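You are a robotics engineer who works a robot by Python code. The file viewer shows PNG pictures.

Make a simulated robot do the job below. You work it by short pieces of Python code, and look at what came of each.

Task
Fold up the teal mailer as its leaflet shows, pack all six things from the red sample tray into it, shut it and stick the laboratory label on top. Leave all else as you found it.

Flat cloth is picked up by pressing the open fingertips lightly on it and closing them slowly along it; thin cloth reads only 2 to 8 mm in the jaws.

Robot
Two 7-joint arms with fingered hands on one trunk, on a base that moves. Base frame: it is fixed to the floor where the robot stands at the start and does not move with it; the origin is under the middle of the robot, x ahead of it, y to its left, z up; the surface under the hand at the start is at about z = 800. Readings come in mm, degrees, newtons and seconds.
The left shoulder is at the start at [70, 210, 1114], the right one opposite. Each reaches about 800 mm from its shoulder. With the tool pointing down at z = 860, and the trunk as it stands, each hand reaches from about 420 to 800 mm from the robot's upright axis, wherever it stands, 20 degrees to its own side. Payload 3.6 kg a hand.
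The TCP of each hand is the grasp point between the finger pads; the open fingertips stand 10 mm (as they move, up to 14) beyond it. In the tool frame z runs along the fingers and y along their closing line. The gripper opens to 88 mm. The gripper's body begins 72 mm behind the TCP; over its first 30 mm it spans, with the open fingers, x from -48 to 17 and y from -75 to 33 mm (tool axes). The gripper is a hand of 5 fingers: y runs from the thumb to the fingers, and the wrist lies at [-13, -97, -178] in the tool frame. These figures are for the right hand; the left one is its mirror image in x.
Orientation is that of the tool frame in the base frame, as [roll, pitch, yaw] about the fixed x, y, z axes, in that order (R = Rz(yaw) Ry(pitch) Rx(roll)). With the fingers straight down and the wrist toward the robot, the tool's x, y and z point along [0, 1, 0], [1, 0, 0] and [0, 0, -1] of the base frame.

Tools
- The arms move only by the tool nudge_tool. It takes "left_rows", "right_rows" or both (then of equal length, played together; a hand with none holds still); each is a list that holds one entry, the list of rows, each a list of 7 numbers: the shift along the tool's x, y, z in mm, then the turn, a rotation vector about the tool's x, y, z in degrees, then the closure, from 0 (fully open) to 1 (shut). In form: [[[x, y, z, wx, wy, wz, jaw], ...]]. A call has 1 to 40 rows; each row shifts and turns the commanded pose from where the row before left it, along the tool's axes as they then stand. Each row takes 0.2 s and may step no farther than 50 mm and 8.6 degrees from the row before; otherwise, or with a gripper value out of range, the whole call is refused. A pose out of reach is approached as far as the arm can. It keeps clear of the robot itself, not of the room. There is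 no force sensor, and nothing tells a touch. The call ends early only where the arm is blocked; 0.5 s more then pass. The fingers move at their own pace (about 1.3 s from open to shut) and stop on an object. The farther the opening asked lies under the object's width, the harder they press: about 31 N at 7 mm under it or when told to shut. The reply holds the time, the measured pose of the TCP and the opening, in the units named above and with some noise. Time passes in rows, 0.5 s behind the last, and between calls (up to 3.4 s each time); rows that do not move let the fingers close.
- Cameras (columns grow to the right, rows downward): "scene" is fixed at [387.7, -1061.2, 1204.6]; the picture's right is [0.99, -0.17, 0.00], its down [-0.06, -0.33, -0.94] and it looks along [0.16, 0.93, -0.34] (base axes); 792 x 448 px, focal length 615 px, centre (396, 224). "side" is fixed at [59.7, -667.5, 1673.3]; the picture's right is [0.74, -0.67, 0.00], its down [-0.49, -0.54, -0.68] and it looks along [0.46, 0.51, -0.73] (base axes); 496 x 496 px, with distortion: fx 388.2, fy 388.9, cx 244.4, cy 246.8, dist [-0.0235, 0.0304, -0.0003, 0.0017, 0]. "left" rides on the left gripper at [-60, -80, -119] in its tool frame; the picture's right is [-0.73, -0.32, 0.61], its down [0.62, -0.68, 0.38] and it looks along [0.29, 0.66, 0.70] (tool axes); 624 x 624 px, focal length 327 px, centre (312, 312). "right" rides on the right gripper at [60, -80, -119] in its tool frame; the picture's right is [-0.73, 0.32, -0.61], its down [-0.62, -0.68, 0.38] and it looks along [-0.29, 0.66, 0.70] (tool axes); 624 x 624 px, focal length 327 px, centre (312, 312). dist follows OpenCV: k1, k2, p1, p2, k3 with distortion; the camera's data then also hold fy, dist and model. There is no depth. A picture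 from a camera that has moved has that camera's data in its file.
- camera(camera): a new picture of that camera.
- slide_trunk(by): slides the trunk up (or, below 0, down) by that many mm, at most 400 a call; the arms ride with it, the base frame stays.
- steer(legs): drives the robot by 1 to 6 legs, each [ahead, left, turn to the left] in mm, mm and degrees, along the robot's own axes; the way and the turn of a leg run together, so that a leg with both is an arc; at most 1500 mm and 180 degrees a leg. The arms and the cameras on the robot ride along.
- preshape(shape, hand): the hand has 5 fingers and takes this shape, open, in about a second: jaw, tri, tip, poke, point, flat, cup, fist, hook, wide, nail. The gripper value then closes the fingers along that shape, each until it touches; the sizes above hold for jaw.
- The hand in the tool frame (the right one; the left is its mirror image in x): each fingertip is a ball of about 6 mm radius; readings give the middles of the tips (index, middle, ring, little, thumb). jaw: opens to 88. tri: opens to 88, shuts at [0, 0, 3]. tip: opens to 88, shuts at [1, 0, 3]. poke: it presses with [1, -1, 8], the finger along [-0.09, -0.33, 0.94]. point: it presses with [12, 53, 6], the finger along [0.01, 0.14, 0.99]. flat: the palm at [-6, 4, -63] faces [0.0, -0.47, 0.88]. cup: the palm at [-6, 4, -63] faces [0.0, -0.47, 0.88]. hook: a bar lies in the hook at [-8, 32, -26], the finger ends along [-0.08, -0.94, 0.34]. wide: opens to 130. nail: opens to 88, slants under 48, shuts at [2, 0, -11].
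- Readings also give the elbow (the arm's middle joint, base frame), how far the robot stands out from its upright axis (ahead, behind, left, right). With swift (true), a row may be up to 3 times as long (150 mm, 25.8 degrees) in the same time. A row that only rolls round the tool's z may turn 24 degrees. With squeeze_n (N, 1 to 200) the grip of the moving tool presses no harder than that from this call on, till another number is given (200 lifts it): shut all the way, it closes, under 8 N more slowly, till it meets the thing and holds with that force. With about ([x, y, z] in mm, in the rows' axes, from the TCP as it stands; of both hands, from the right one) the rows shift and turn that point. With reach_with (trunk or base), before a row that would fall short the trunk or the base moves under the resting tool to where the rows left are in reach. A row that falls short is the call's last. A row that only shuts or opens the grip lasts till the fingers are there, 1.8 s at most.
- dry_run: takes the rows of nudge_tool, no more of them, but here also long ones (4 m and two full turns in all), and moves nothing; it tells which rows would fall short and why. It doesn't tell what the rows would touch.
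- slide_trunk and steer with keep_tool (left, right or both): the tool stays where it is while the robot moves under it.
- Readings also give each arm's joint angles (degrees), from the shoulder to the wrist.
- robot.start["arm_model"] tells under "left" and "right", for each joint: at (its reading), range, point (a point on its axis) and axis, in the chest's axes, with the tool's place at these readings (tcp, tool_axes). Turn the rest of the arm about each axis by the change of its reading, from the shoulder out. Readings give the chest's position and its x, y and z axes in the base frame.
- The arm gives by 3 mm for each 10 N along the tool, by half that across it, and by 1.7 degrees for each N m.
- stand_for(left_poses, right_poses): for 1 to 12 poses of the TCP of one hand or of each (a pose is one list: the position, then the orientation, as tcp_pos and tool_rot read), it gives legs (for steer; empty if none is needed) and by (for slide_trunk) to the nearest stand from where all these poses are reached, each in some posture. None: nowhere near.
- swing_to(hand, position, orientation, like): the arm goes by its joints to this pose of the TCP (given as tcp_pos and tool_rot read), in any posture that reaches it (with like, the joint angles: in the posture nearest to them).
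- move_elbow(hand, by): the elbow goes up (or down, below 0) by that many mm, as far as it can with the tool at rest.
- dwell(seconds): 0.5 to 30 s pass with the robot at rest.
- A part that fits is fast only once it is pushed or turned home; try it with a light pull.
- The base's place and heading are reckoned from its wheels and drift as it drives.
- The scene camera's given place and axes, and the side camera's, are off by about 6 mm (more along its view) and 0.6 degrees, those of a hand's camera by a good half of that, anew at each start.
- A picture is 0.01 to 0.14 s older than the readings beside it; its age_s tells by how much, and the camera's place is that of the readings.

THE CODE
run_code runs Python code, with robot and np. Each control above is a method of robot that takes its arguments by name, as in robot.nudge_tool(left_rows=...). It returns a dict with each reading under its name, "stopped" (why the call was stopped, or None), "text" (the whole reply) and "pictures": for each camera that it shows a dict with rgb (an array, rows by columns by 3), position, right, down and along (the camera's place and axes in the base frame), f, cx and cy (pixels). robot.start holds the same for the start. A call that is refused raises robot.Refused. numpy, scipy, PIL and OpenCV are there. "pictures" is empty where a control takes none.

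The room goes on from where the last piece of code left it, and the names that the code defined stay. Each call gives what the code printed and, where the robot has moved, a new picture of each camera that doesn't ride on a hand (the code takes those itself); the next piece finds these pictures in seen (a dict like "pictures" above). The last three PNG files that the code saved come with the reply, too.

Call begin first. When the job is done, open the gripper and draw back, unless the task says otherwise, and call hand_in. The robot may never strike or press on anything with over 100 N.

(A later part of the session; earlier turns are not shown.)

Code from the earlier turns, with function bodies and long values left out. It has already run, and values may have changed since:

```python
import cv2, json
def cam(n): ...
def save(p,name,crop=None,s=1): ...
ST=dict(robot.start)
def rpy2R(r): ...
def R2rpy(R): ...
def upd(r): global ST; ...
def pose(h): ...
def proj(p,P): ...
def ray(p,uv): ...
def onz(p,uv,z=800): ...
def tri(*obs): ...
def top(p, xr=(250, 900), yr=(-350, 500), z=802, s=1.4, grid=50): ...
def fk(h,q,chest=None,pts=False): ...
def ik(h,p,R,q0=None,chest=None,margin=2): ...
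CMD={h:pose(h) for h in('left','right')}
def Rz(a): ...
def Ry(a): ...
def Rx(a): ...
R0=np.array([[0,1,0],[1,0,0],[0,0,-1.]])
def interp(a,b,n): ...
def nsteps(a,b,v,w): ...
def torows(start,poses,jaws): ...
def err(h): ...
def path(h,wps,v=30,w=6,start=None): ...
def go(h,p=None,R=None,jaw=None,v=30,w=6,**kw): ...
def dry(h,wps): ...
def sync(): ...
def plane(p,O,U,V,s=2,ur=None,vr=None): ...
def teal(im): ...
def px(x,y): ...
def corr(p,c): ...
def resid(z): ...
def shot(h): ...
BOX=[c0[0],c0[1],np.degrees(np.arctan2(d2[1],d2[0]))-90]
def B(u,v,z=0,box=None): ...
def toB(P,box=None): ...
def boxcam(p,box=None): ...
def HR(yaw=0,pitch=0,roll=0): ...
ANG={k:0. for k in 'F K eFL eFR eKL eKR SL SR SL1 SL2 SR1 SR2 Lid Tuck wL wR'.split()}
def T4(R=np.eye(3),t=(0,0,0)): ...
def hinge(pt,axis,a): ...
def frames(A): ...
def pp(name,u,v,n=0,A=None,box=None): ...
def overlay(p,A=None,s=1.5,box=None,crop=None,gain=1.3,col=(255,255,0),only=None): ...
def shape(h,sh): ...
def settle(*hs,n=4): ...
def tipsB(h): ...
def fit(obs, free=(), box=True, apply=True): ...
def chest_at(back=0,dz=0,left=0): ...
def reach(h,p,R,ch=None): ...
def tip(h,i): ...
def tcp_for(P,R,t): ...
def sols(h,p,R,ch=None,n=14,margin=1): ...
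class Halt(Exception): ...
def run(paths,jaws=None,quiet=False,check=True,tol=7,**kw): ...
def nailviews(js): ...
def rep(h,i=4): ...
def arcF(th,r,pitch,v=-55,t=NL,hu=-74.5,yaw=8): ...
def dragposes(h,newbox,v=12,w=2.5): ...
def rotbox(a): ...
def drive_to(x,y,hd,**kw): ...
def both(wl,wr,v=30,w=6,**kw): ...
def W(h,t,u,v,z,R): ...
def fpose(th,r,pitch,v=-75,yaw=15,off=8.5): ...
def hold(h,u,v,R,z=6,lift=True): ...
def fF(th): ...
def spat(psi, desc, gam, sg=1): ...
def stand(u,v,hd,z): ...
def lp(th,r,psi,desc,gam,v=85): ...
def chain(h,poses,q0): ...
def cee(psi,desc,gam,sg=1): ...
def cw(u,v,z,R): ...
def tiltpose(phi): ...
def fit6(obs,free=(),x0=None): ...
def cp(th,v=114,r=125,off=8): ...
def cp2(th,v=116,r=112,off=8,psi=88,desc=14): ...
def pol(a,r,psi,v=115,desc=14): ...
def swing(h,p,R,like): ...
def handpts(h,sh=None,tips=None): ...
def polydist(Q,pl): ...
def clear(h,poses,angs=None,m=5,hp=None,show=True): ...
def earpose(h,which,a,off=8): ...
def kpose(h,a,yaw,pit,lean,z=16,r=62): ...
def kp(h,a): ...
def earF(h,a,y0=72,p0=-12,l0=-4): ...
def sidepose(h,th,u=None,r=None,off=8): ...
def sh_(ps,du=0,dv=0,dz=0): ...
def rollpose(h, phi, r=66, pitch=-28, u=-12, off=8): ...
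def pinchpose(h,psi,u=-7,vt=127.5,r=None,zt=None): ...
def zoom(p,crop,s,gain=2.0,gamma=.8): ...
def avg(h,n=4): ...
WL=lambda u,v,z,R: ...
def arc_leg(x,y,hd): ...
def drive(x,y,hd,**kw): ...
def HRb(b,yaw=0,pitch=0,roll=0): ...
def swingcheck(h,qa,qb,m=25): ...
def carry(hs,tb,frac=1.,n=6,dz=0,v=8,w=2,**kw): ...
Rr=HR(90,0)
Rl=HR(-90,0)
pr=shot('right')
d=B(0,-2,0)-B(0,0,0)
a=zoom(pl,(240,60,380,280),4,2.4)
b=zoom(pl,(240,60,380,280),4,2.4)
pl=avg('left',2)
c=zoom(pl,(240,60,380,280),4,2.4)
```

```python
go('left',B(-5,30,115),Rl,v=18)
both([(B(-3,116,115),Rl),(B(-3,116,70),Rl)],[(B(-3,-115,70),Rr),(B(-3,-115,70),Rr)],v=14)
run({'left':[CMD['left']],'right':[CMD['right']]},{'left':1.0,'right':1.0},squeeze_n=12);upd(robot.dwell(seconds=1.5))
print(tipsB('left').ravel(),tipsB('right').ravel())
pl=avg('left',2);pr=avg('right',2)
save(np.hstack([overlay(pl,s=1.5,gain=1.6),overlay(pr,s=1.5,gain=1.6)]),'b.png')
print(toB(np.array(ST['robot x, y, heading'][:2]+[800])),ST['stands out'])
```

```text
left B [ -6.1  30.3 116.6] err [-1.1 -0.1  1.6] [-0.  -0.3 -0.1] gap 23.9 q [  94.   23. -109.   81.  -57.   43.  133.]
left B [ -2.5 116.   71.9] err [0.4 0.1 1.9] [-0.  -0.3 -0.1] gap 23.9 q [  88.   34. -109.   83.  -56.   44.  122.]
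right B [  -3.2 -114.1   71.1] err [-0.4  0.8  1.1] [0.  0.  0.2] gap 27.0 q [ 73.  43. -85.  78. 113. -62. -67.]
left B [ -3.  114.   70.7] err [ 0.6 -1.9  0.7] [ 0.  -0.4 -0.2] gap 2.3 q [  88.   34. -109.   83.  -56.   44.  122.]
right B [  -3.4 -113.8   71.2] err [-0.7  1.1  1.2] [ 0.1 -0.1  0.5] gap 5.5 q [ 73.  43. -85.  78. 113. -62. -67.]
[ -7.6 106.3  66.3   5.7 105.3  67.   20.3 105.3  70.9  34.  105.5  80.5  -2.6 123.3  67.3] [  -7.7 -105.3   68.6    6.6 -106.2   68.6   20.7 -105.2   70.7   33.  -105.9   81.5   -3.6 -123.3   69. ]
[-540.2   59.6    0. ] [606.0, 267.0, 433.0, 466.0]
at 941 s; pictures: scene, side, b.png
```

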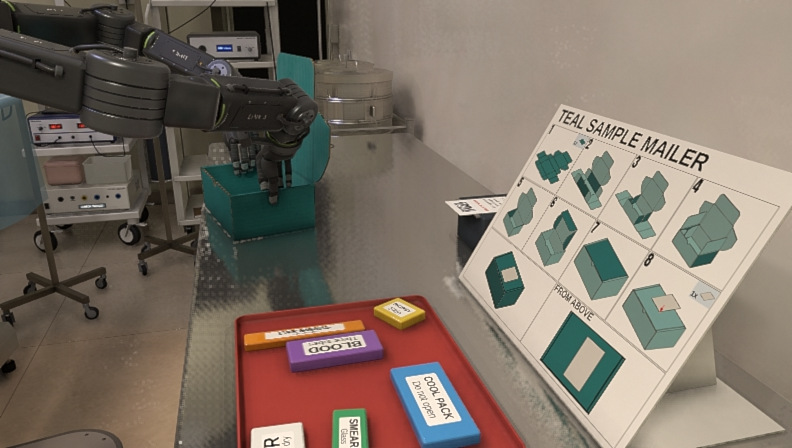

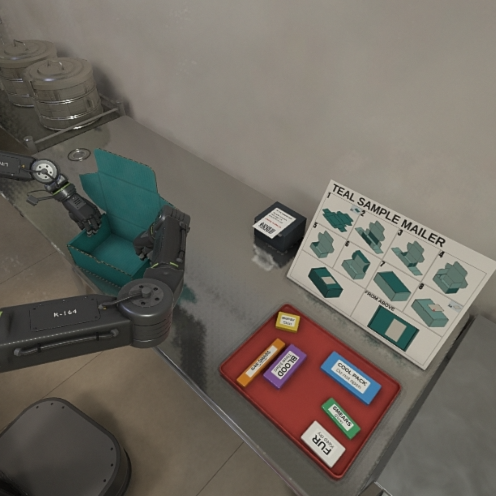

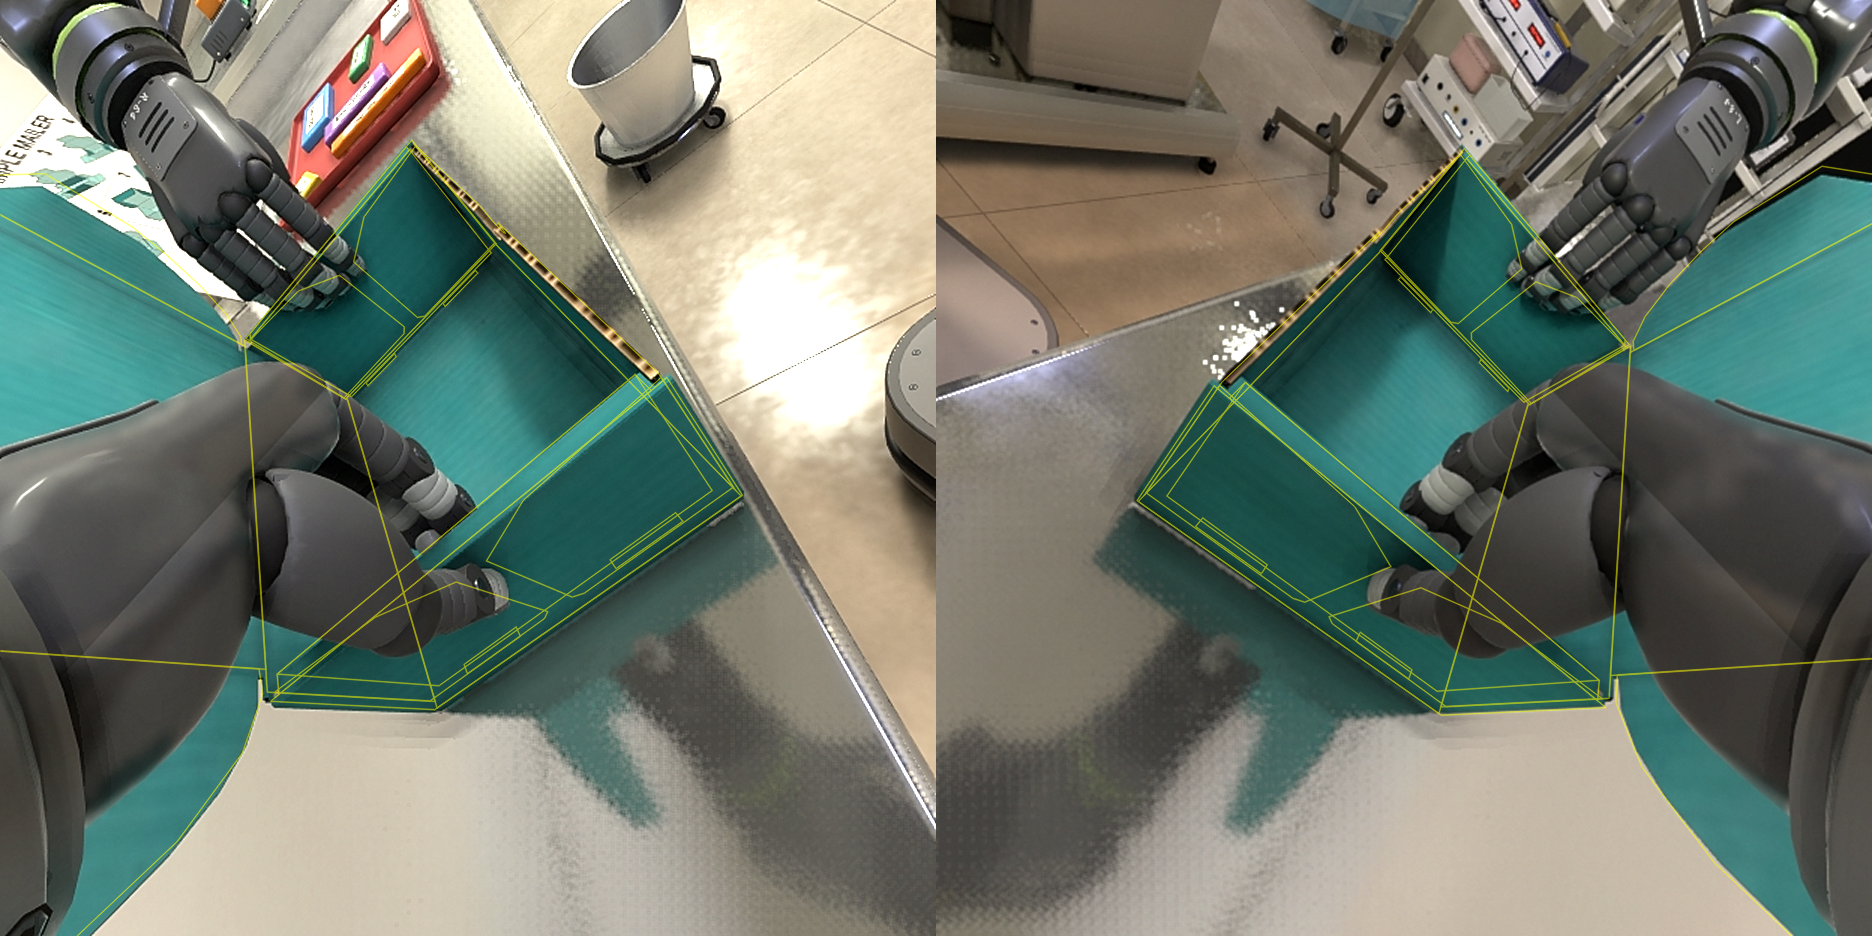

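```python
print('bucket',onz(pl,np.array([650,160])/1.5,50),onz(pl,np.array([715,120])/1.5,30))
both([(CMD['left'][0]+[0,0,7],None)],[(CMD['right'][0]+[0,0,7],None)],v=4)
TB=[345,-45,4.]
X,Y,H=ST['robot x, y, heading'];loc=toB(np.array([X,Y,800.]));S=B(loc[0],loc[1],0,TB);hd=H+TB[2]-BOX[2];print(S,hd)
lL=toB(pose('left')[0]);lR=toB(pose('right')[0]);a0=np.arctan2(*(pose('left')[0]-pose('right')[0])[1::-1]);m0=(lL+lR)/2
drive(S[0],S[1],hd)
a1=np.arctan2(*(pose('left')[0]-pose('right')[0])[1::-1]);BOX[2]+=np.degrees(a1-a0);m1=(pose('left')[0]+pose('right')[0])/2;c=m1-Rz(BOX[2])@m0;BOX[0],BOX[1]=c[0],c[1];print(BOX,toB(CMD['left'][0]),toB(CMD['right'][0]))
pl=avg('left',2);pr=avg('right',2)
save(np.hstack([overlay(pl,s=1.5,gain=1.6),overlay(pr,s=1.5,gain=1.6)]),'b.png')
```

```text
bucket [  109.7 -1101.7    50. ] [  -63.4 -1108.6    30. ]
left B [ -3.5 114.4  78.6] err [ 0.  -1.7  1.6] [-0.1 -0.4 -0.2] gap 2.1 q [  88.   34. -109.   83.  -56.   44.  122.]
right B [  -2.7 -115.3   77.2] err [ 0.4 -0.2  0.2] [0.1 0.  0.5] gap 5.3 q [ 73.  43. -85.  79. 113. -63. -67.]
[-198.   -23.2  800. ] 2.3121328710704354
[ 17. -51. -14.] None  [-197.2, -23.6, 2.6]
[np.float64(345.8098626962509), np.float64(-44.56271928750485), np.float64(4.177795113512381)] [ -3.5 114.5  77.3] [  -2.7 -115.4   76.2]
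at 944 s; pictures: scene, side, b.png
```

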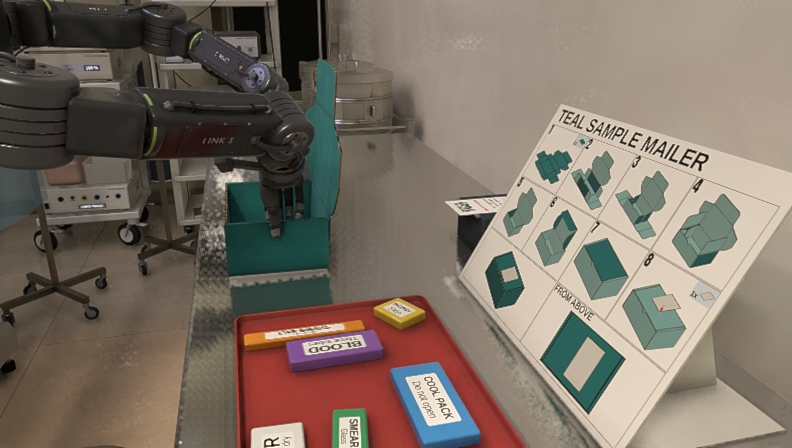

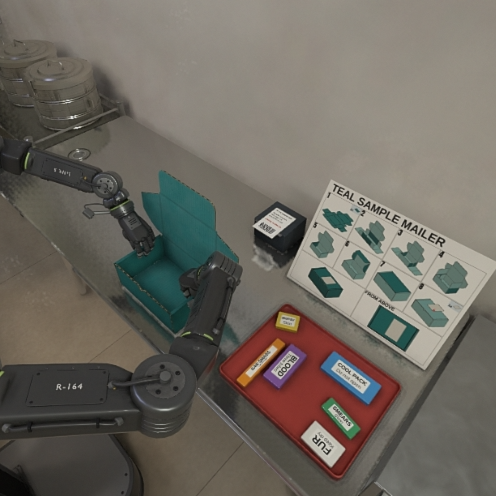

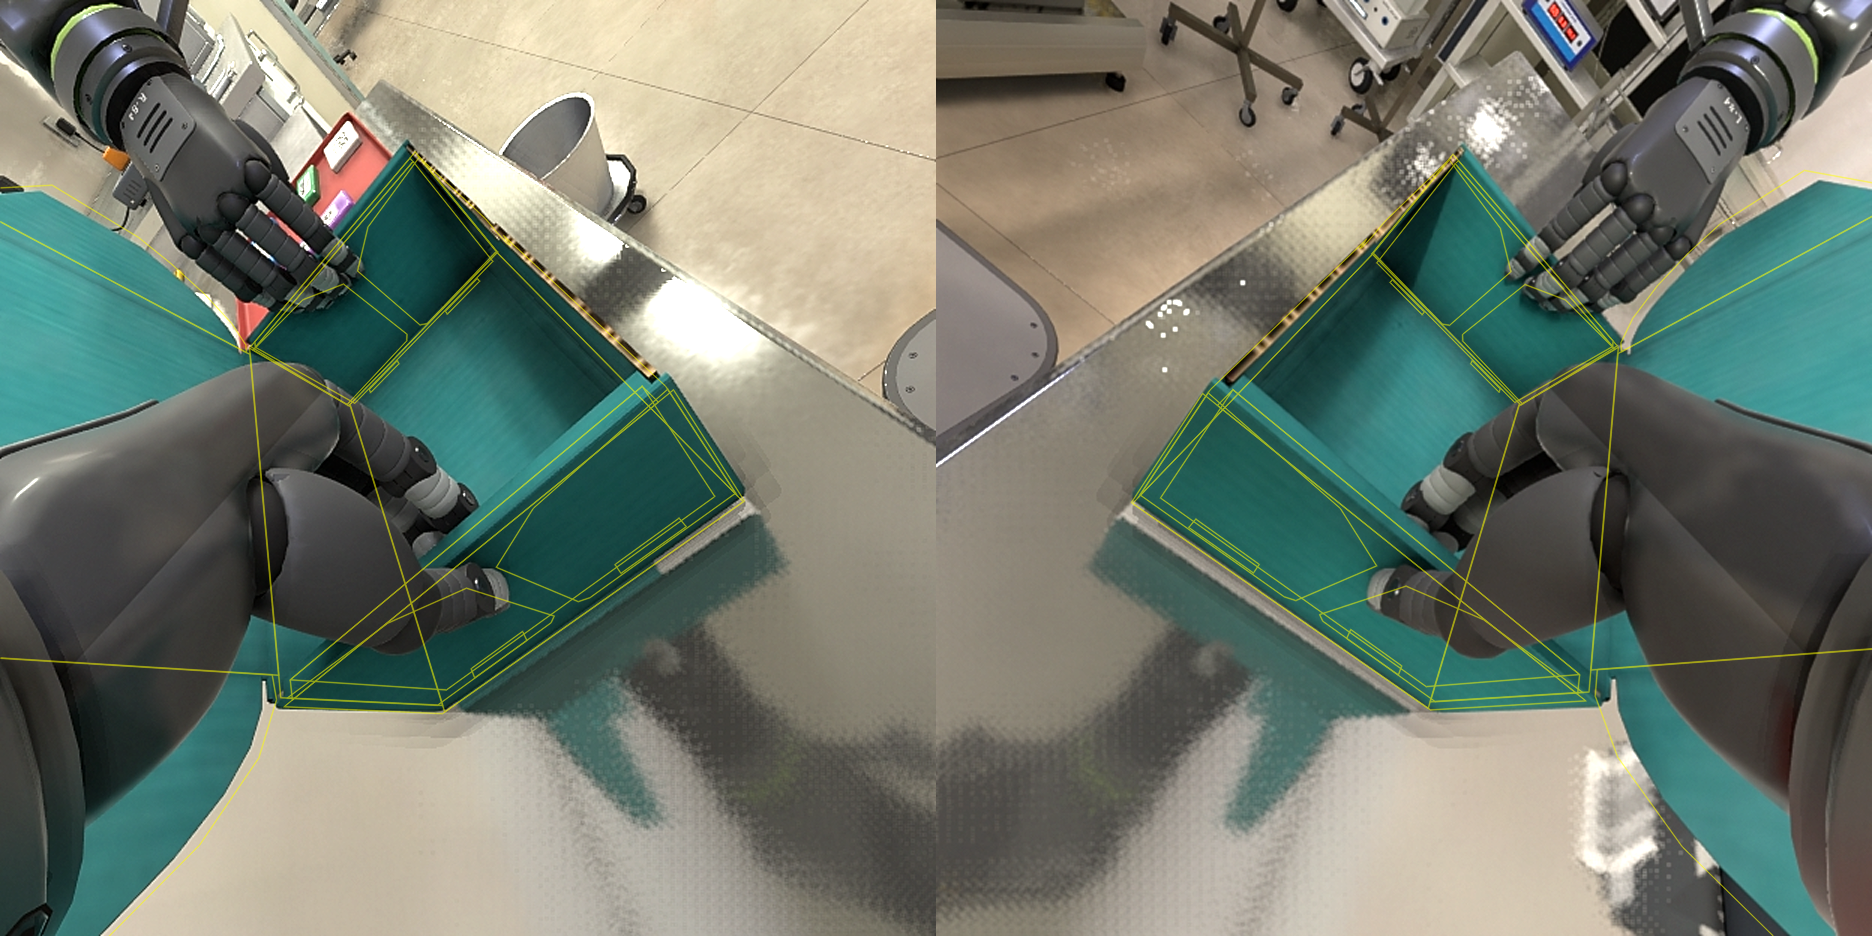

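```python
both([(CMD['left'][0]+[0,0,-8],None)],[(CMD['right'][0]+[0,0,-8],None)],v=3)
run({'left':[CMD['left']],'right':[CMD['right']]},{'left':1-32/88,'right':1-32/88},squeeze_n=200);upd(robot.dwell(seconds=1.0))
Rl=HR(-90,0);Rr=HR(90,0)
both([(B(-3,116,130),Rl),(B(-60,170,150),HR(-80,-10))],[(B(-3,-116,130),Rr),(B(-50,-170,150),HR(70,-5))],v=20)
def RW(yaw,pitch=0,roll=0): return Rz(yaw)@Ry(pitch)@Rx(roll)@R0
T=[((505,-335,815),35),((385,-355,815),90),((420,-410,815),90),((505,-535,815),0),((415,-580,815),0),((350,-585,815),0),(B(0,40,15),94),(B(0,-30,15),94),(B(10,0,40),4),(B(0,40,130),94),(B(10,0,130),4)]
for st in [(-150,-130,0),(-150,-200,0),(-130,-160,-10),(-180,-150,-5),(-120,-230,5)]:
    ch=(np.array([st[0]+4,st[1],1170.]),Rz(st[2]))
    out=[]
    for p,y in T:
        s=sols('right',np.array(p,float),RW(y),ch,n=8);s=[x for x in s if x[1][5]<0]
        out.append(s[0][0] if s else None)
    print(st,out)
```

```text
left B [ -4.6 113.1  70.8] err [-1.  -1.5  1.5] [-0. -0.  0.] gap 2.1 q [  88.   34. -109.   83.  -56.   44.  121.]
right B [  -3.3 -115.2   71.4] err [-0.6  0.2  3.2] [ 0.  -0.1 -0. ] gap 5.9 q [ 73.  43. -85.  78. 113. -62. -67.]
left B [ -3.8 113.3  69.5] err [-0.2 -1.2  0.2] [-0.1 -0.   0.2] gap 31.2 q [  88.   34. -109.   83.  -56.   44.  122.]
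right B [  -2.9 -115.4   69.9] err [-0.2  0.   1.7] [ 0.2  0.1 -0.2] gap 31.6 q [ 72.  43. -85.  78. 113. -62. -67.]
left B [-62.2 168.8 150.7] err [-2.1 -1.3  0.7] [-0.2 -0.1  0.3] gap 32.1 q [  96.   57. -109.  109.  -58.   36.  133.]
right B [ -50.9 -168.7  150.6] err [-1.   1.3  0.6] [0.2 0.  0.1] gap 31.8 q [ 75.  65. -82. 103. 111. -54. -45.]
(-150, -130, 0) [45, 21, 8, 48, 47, 52, 29, 32, 16, 26, 16]
(-150, -200, 0) [47, 26, 15, 40, 43, 42, 14, 28, 11, 18, 13]
(-130, -160, -10) [42, 18, 7, 45, 44, 45, 9, 22, 9, 13, 8]
(-180, -150, -5) [32, 12, None, 27, 42, 46, 9, 23, 13, 15, 15]
(-120, -230, 5) [41, 36, 26, 39, 42, 30, 20, 33, 11, 23, 10]
at 949 s; pictures: scene, side
```

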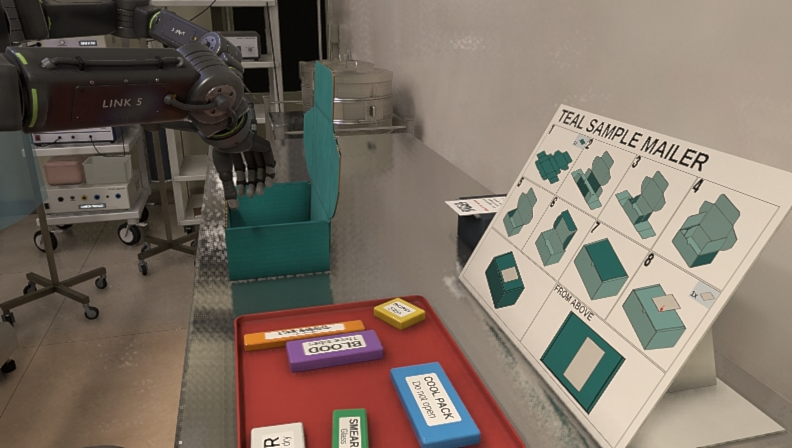

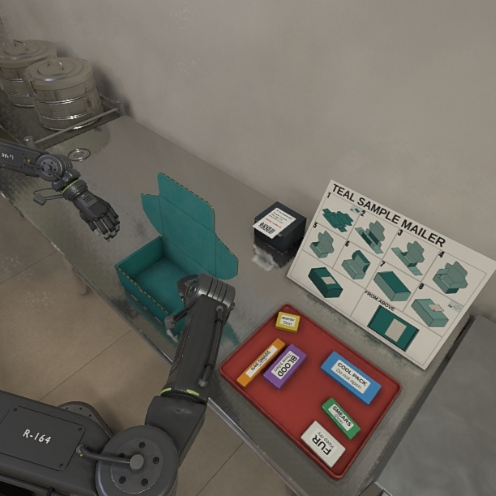

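```python
drive(-128,-200,6,keep_tool='left')
print(ST['left_joint angles'],ST['right_joint angles'],pose('right')[0],ST['chest position'])
pl=avg('left',2);pr=avg('right',2)
save(np.hstack([overlay(pl,s=1.5,gain=1.6),overlay(pr,s=1.5,gain=1.3)]),'b.png')
```

```text
[  56. -181.    4.] None  [-126.3, -207.2, 5.5]
[91.5, 79.5, -103.6, 105.6, -47.0, 56.5, 105.9] [75.5, 65.1, -81.5, 102.6, 111.4, -53.7, -44.9] [ 387.6 -366.9  950.1] [-125.2, -205.7, 1174.3]
at 955 s; pictures: scene, side, b.png
```

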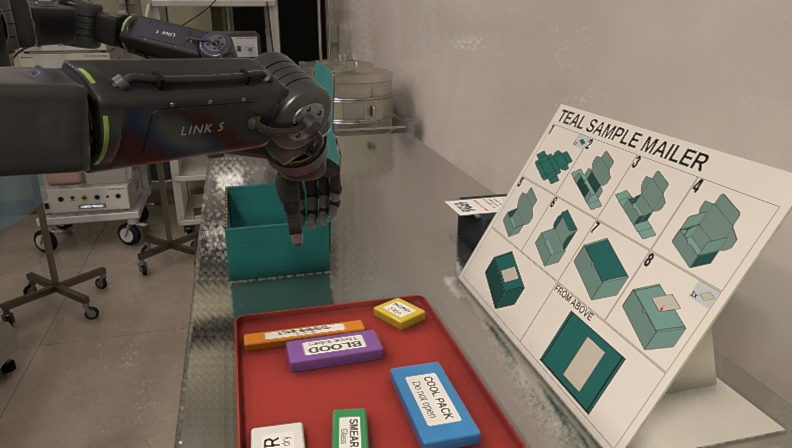

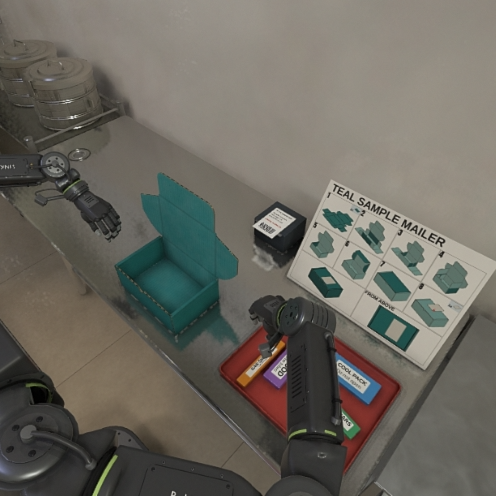

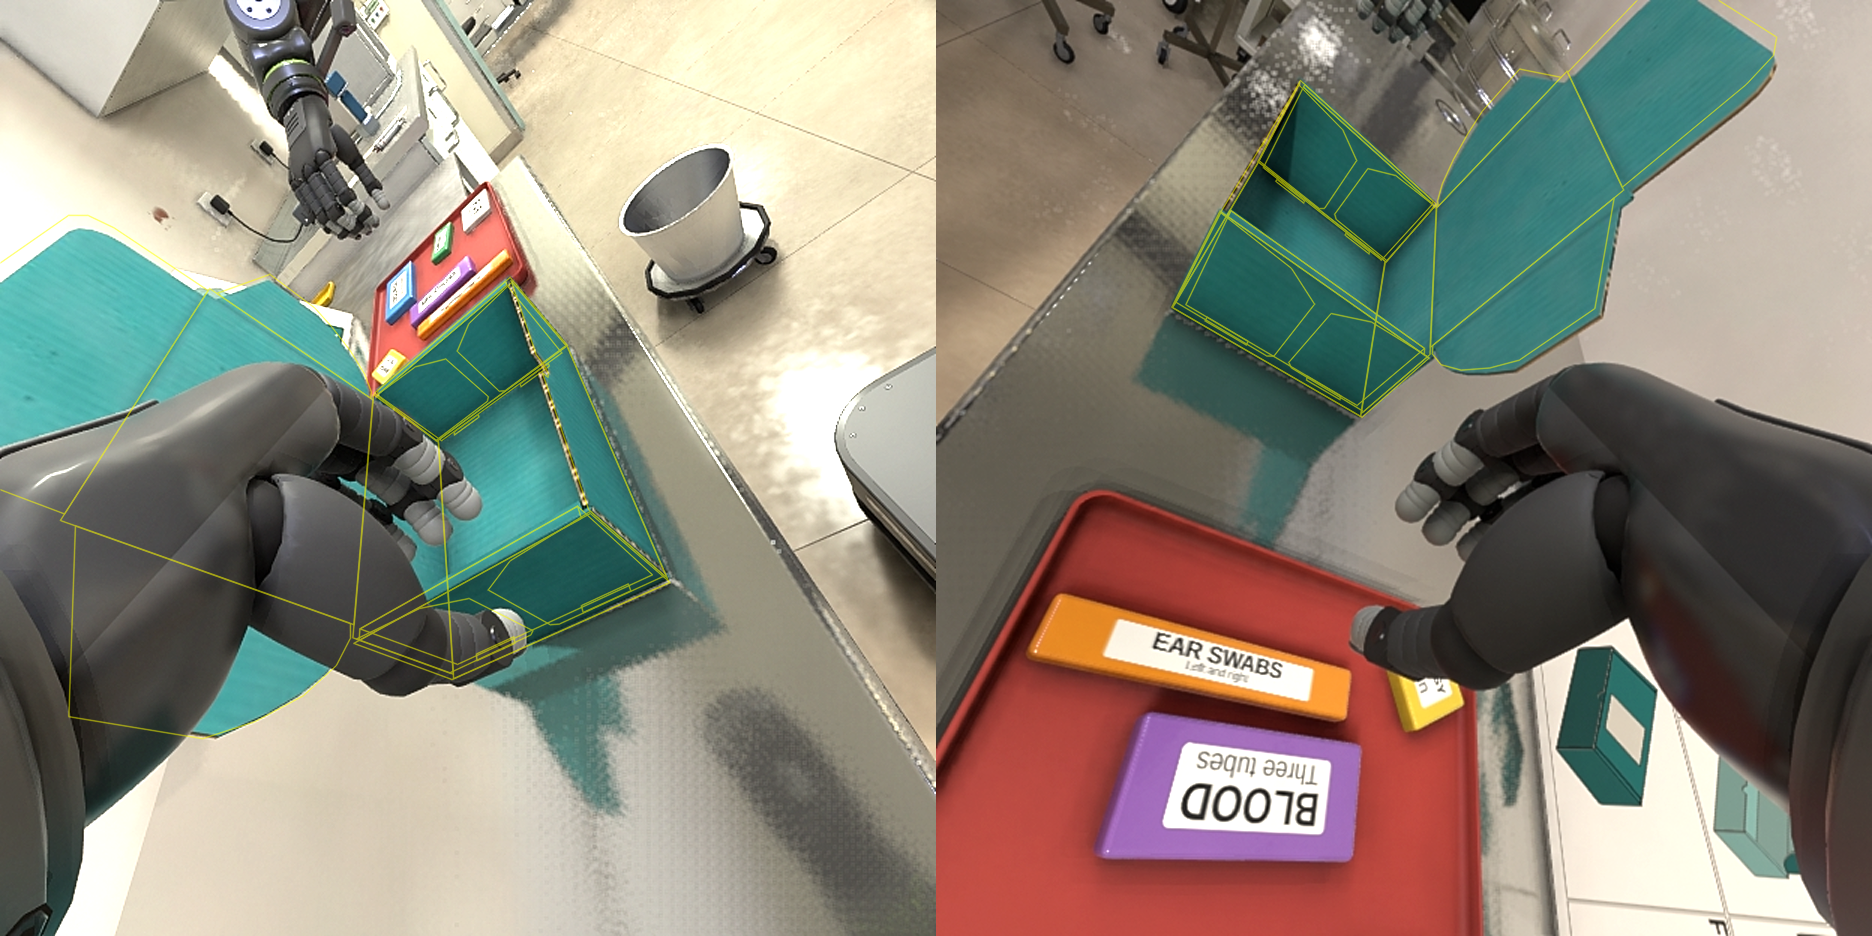

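```python
V=[pr]
go('right',np.array([400,-480,960.]),RW(60,0),jaw=0.0,v=25);V.append(avg('right',2))
go('right',np.array([400,-560,950.]),RW(20,5),v=25);V.append(avg('right',2))
go('right',np.array([420,-420,950.]),RW(20,5),v=25);V.append(avg('right',2))
def topv(p,z,xr=(270,600),yr=(-660,-270),s=2.4):
    xs=np.arange(xr[1],xr[0],-1/s);ys=np.arange(yr[1],yr[0],-1/s)
    G=np.stack(np.meshgrid(xs,ys,indexing='ij'),-1);P=np.concatenate([G,np.full(G.shape[:2]+(1,),z)],-1).reshape(-1,3)
    uv=proj(p,P).reshape(G.shape).astype(np.float32)-.5
    return cv2.remap(p['rgb'],uv[...,0],uv[...,1],cv2.INTER_CUBIC)
save(np.hstack([V[1]['rgb'],V[2]['rgb'],V[3]['rgb']]),'a.png')
save(np.hstack([topv(V[1],820),topv(V[2],820)]),'b.png');save(np.hstack([topv(V[0],820),topv(V[3],820)]),'c.png')
```

```text
right B [  21.5 -439.2  160.5] err [-0.8 -1.   0.5] [ 0.3 -0.1  0.1] gap 81.3 q [ 76.  76. -79. 100. 108. -56. -38.]
right B [  15.6 -519.2  150.1] err [-0.8 -1.2  0.1] [-0.   0.  -0.1] gap 81.3 q [ 74.  84. -80. 105.  83. -53.   8.]
right B [  45.1 -379.7  150.5] err [-1.5  0.   0.5] [-0.  0. -0.] gap 81.3 q [ 81.  67. -86. 111.  68. -60.  35.]
at 960 s; pictures: scene, side, a.png, b.png, c.png
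```

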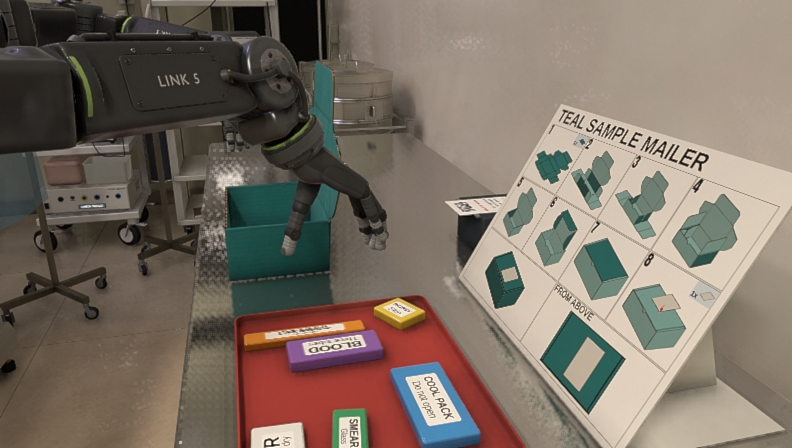

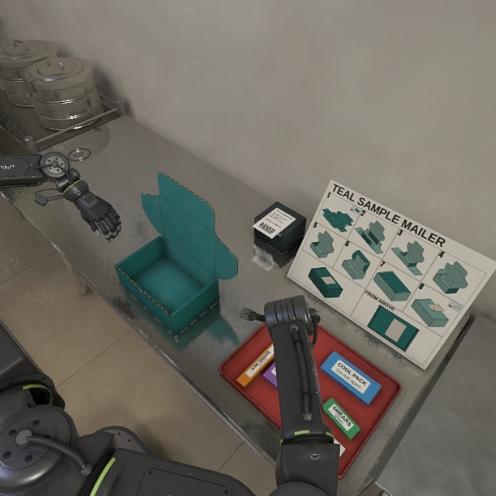

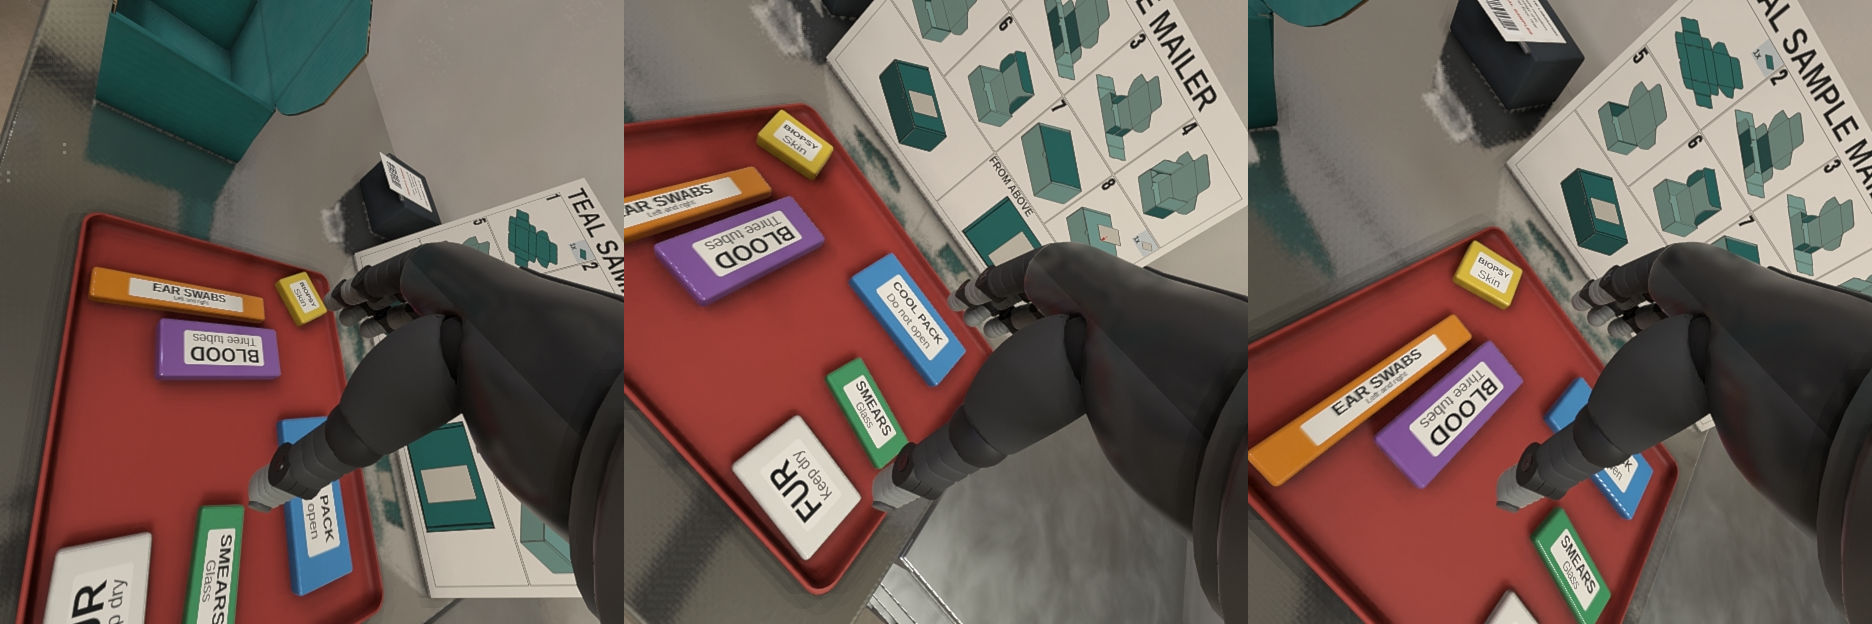

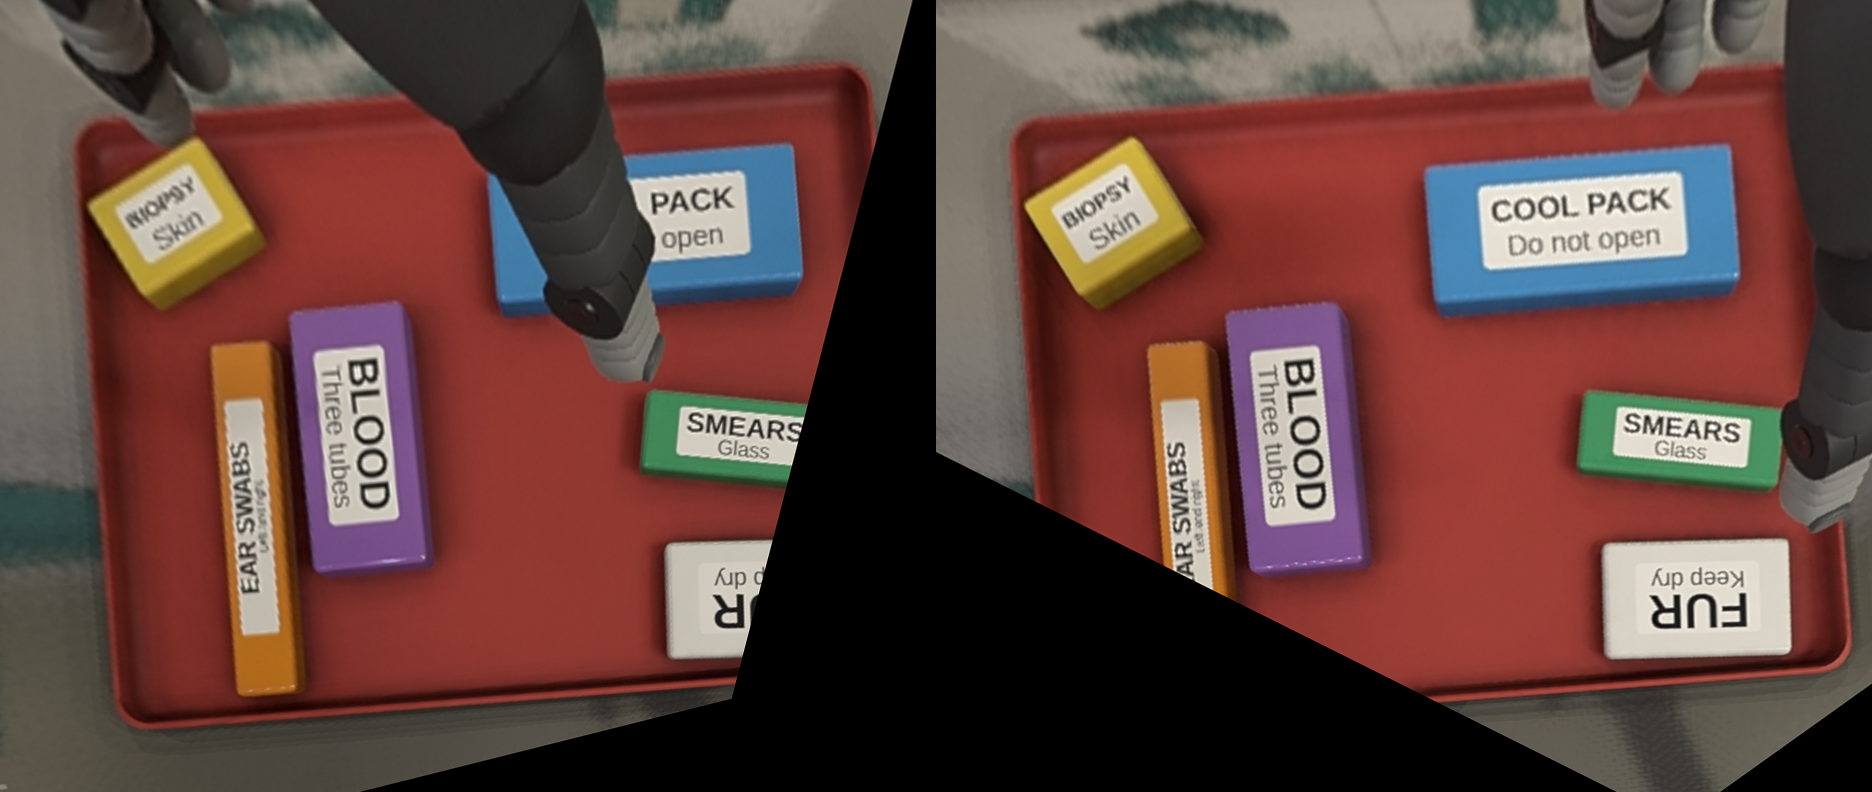

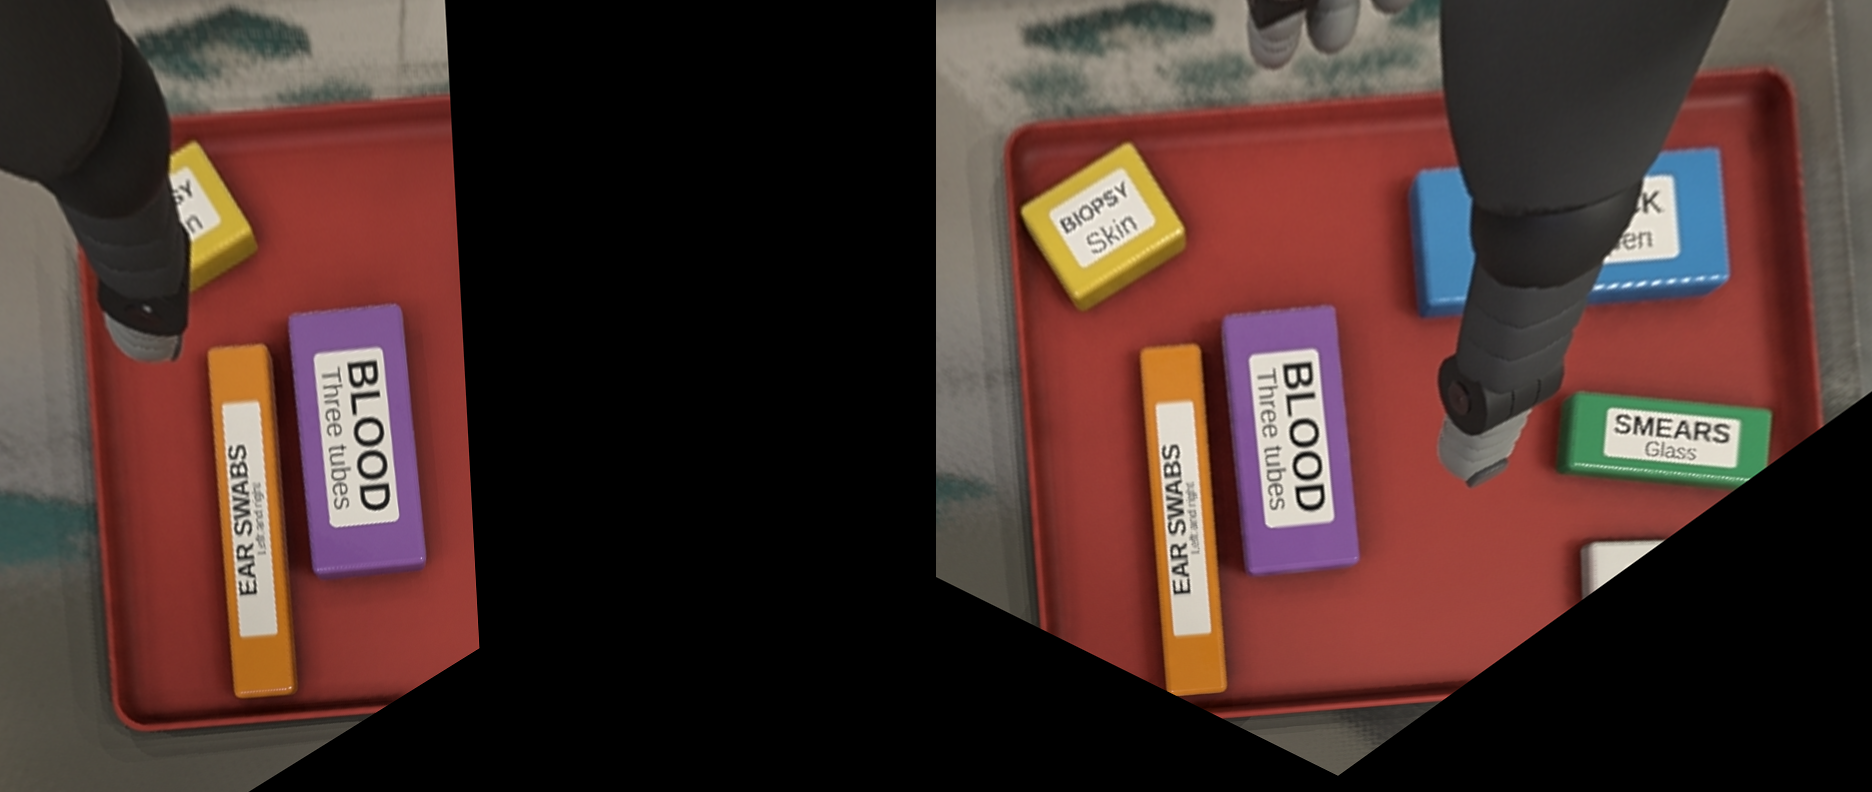

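```python
IT={'blood':dict(c=(417.1,-417.5),a=5.4+90,L=107.5,w=46),'swabs':dict(c=(384,-373),a=4.6+90,L=144,w=24),'cool':dict(c=(511,-539.5),a=4.1,L=128,w=53),
    'smears':dict(c=(420,-580),a=-4.7,L=82,w=30),'fur':dict(c=(351.5,-587.5),a=1.2,L=77,w=48),'biopsy':dict(c=(510.5,-339.3),a=33,L=52,w=42)}
go('right',np.array([415,-490,860.]),RW(10),jaw=1-50/88,v=25)
for z in [822,817,814,811,808]:
    go('right',np.array([415,-490,z*1.]),v=3,quiet=True);a=settle('right',n=0) if False else None
    e=[]
    for i in range(3): upd(robot.dwell(seconds=.5));e.append(pose('right')[0][2])
    print(z,np.round(np.mean(e),1),tipsB('right')[[0,1,2,4],2])
    if np.mean(e)-z>4: break
go('right',np.array([415,-490,870.]),v=15)
```

```text
right B [  36.4 -450.7   58.8] err [-0.1 -1.4 -1.2] [-0.  0. -0.] gap 49.5 q [ 68.  74. -89. 109.  50. -44.  47.]
822 822.7 [19.  19.4 22.7 21.3]
817 818.7 [15.  15.4 18.7 17.3]
814 815.2 [11.5 11.9 15.2 13.8]
811 813.6 [11.  10.5 13.8 11.8]
808 813.4 [10.3 10.5 13.6 10.7]
right B [  36.4 -450.    70.6] err [-0.1 -0.7  0.6] [-0.  0. -0.] gap 48.8 q [ 67.  75. -86. 110.  51. -45.  46.]
at 979 s; pictures: scene, side
```

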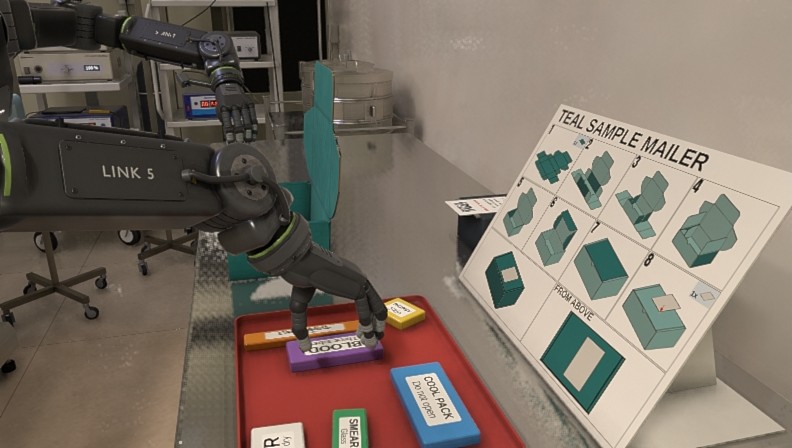

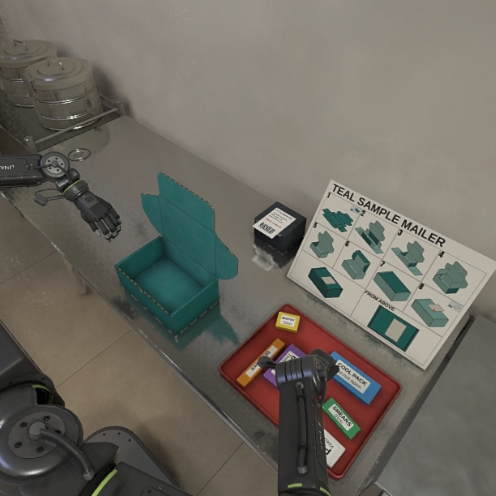

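```python
def itemcorners(n,z=817):
    it=IT[n];c=np.r_[it['c'],z];R_=Rz(it['a']);return np.array([c+R_@[sx*it['w']/2,sy*it['L']/2,0] for sx,sy in [(1,1),(1,-1),(-1,-1),(-1,1)]])
def gpose(n,z,off=5,yaw=None,along=0):
    it=IT[n];y=it['a'] if yaw is None else yaw;R_=RW(y);return np.r_[it['c'],z]+R_[:,0]*(off+along),R_
def showitems(p,s=1.5,names=None,pts=()):
    im=cv2.resize(p['rgb'],None,fx=s,fy=s,interpolation=cv2.INTER_CUBIC)
    for n in names or IT:
        c=itemcorners(n,IT[n].get('z',817))
        if min((c-p['position'])@p['along'])<20: continue
        cv2.polylines(im,[(proj(p,c)*s*16-8).astype(np.int32)],True,(255,255,0),1,cv2.LINE_AA,4)
    for q in pts:
        x=proj(p,q)*s;cv2.circle(im,(int(x[0]),int(x[1])),3,(0,255,255),-1)
    return im
def hover(n,opening,z=850,**kw):
    p,R_=gpose(n,z,**kw);zz=max(CMD['right'][0][2],z)
    run({'right':path('right',[(np.r_[p[:2],zz],R_),(p,R_)],v=25)},{'right':1-opening/88},squeeze_n=200)
    upd(robot.dwell(seconds=.6));pr=shot('right');t=pose('right')[0]+np.array(ST['right_fingertips'])@pose('right')[1].T;t[:,2]=817
    return showitems(pr,pts=t[[0,1,2,4]])
save(hover('cool',72),'a.png')
```

```text
right B [ 130.1 -501.6   51.9] err [ 1.5 -0.9  1.9] [ 0.2 -0.2 -0.1] gap 72.6 q [ 69.  62. -86.  81.  63. -40.  32.]
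at 982 s; pictures: scene, side, a.png
```

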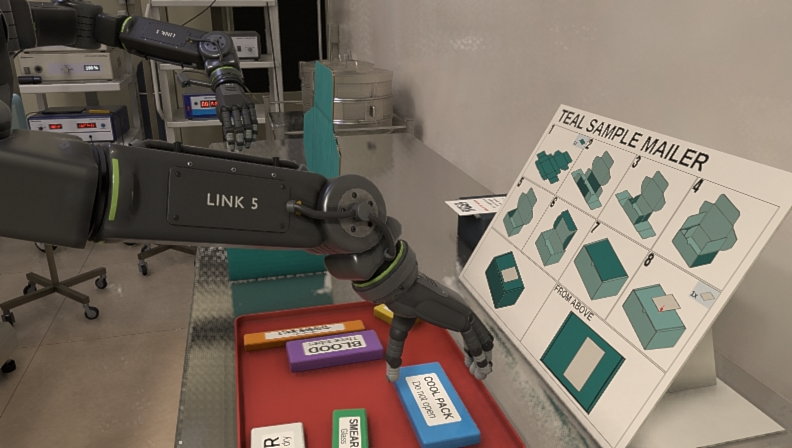

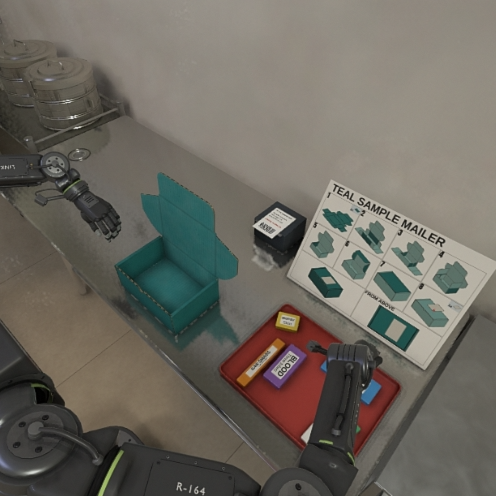

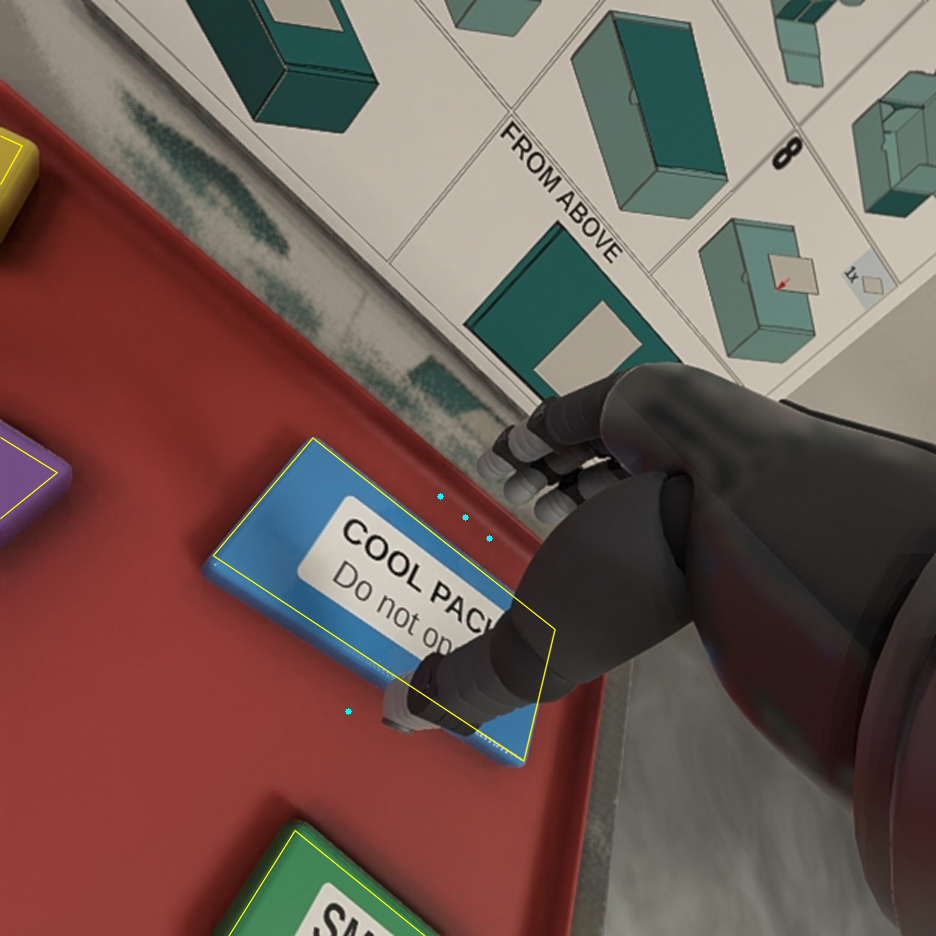

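```python
def grab(n,sq=14,z=814,**kw):
    p,R_=gpose(n,z,**kw)
    go('right',p+[0,0,12],R_,v=12,quiet=True);go('right',p,R_,v=4)
    go('right',jaw=1.0,squeeze_n=sq,quiet=True);upd(robot.dwell(seconds=1.5));zg=pose('right')[0][2]
    print('gap',ST['right_finger_gap'],'z',zg,np.array(ST['right_fingertips']).ravel())
    go('right',p+[0,0,10],v=4,quiet=True);go('right',p+[0,0,45],v=12)
    IT[n]['zg']=zg;return shot('right')
pr=grab('cool');save(pr,'a.png',s=1.5)
```

```text
right B [ 128.1 -501.7   15.2] err [-0.5 -1.1  1.2] [ 0.2 -0.2 -0.1] gap 72.6 q [ 65.  60. -86.  77.  61. -36.  33.]
gap 51.6 z 814.9 [  4.7  33.1   3.5 -10.4  32.8   2.7 -22.6  33.5   1.2 -35.3  29.  -10.6  -0.4 -32.8   3. ]
right B [ 128.9 -502.4   60.6] err [ 0.4 -1.7  1.6] [ 0.1 -0.2 -0.1] gap 51.4 q [ 69.  63. -84.  82.  63. -42.  32.]
at 988 s; pictures: scene, side, a.png
```

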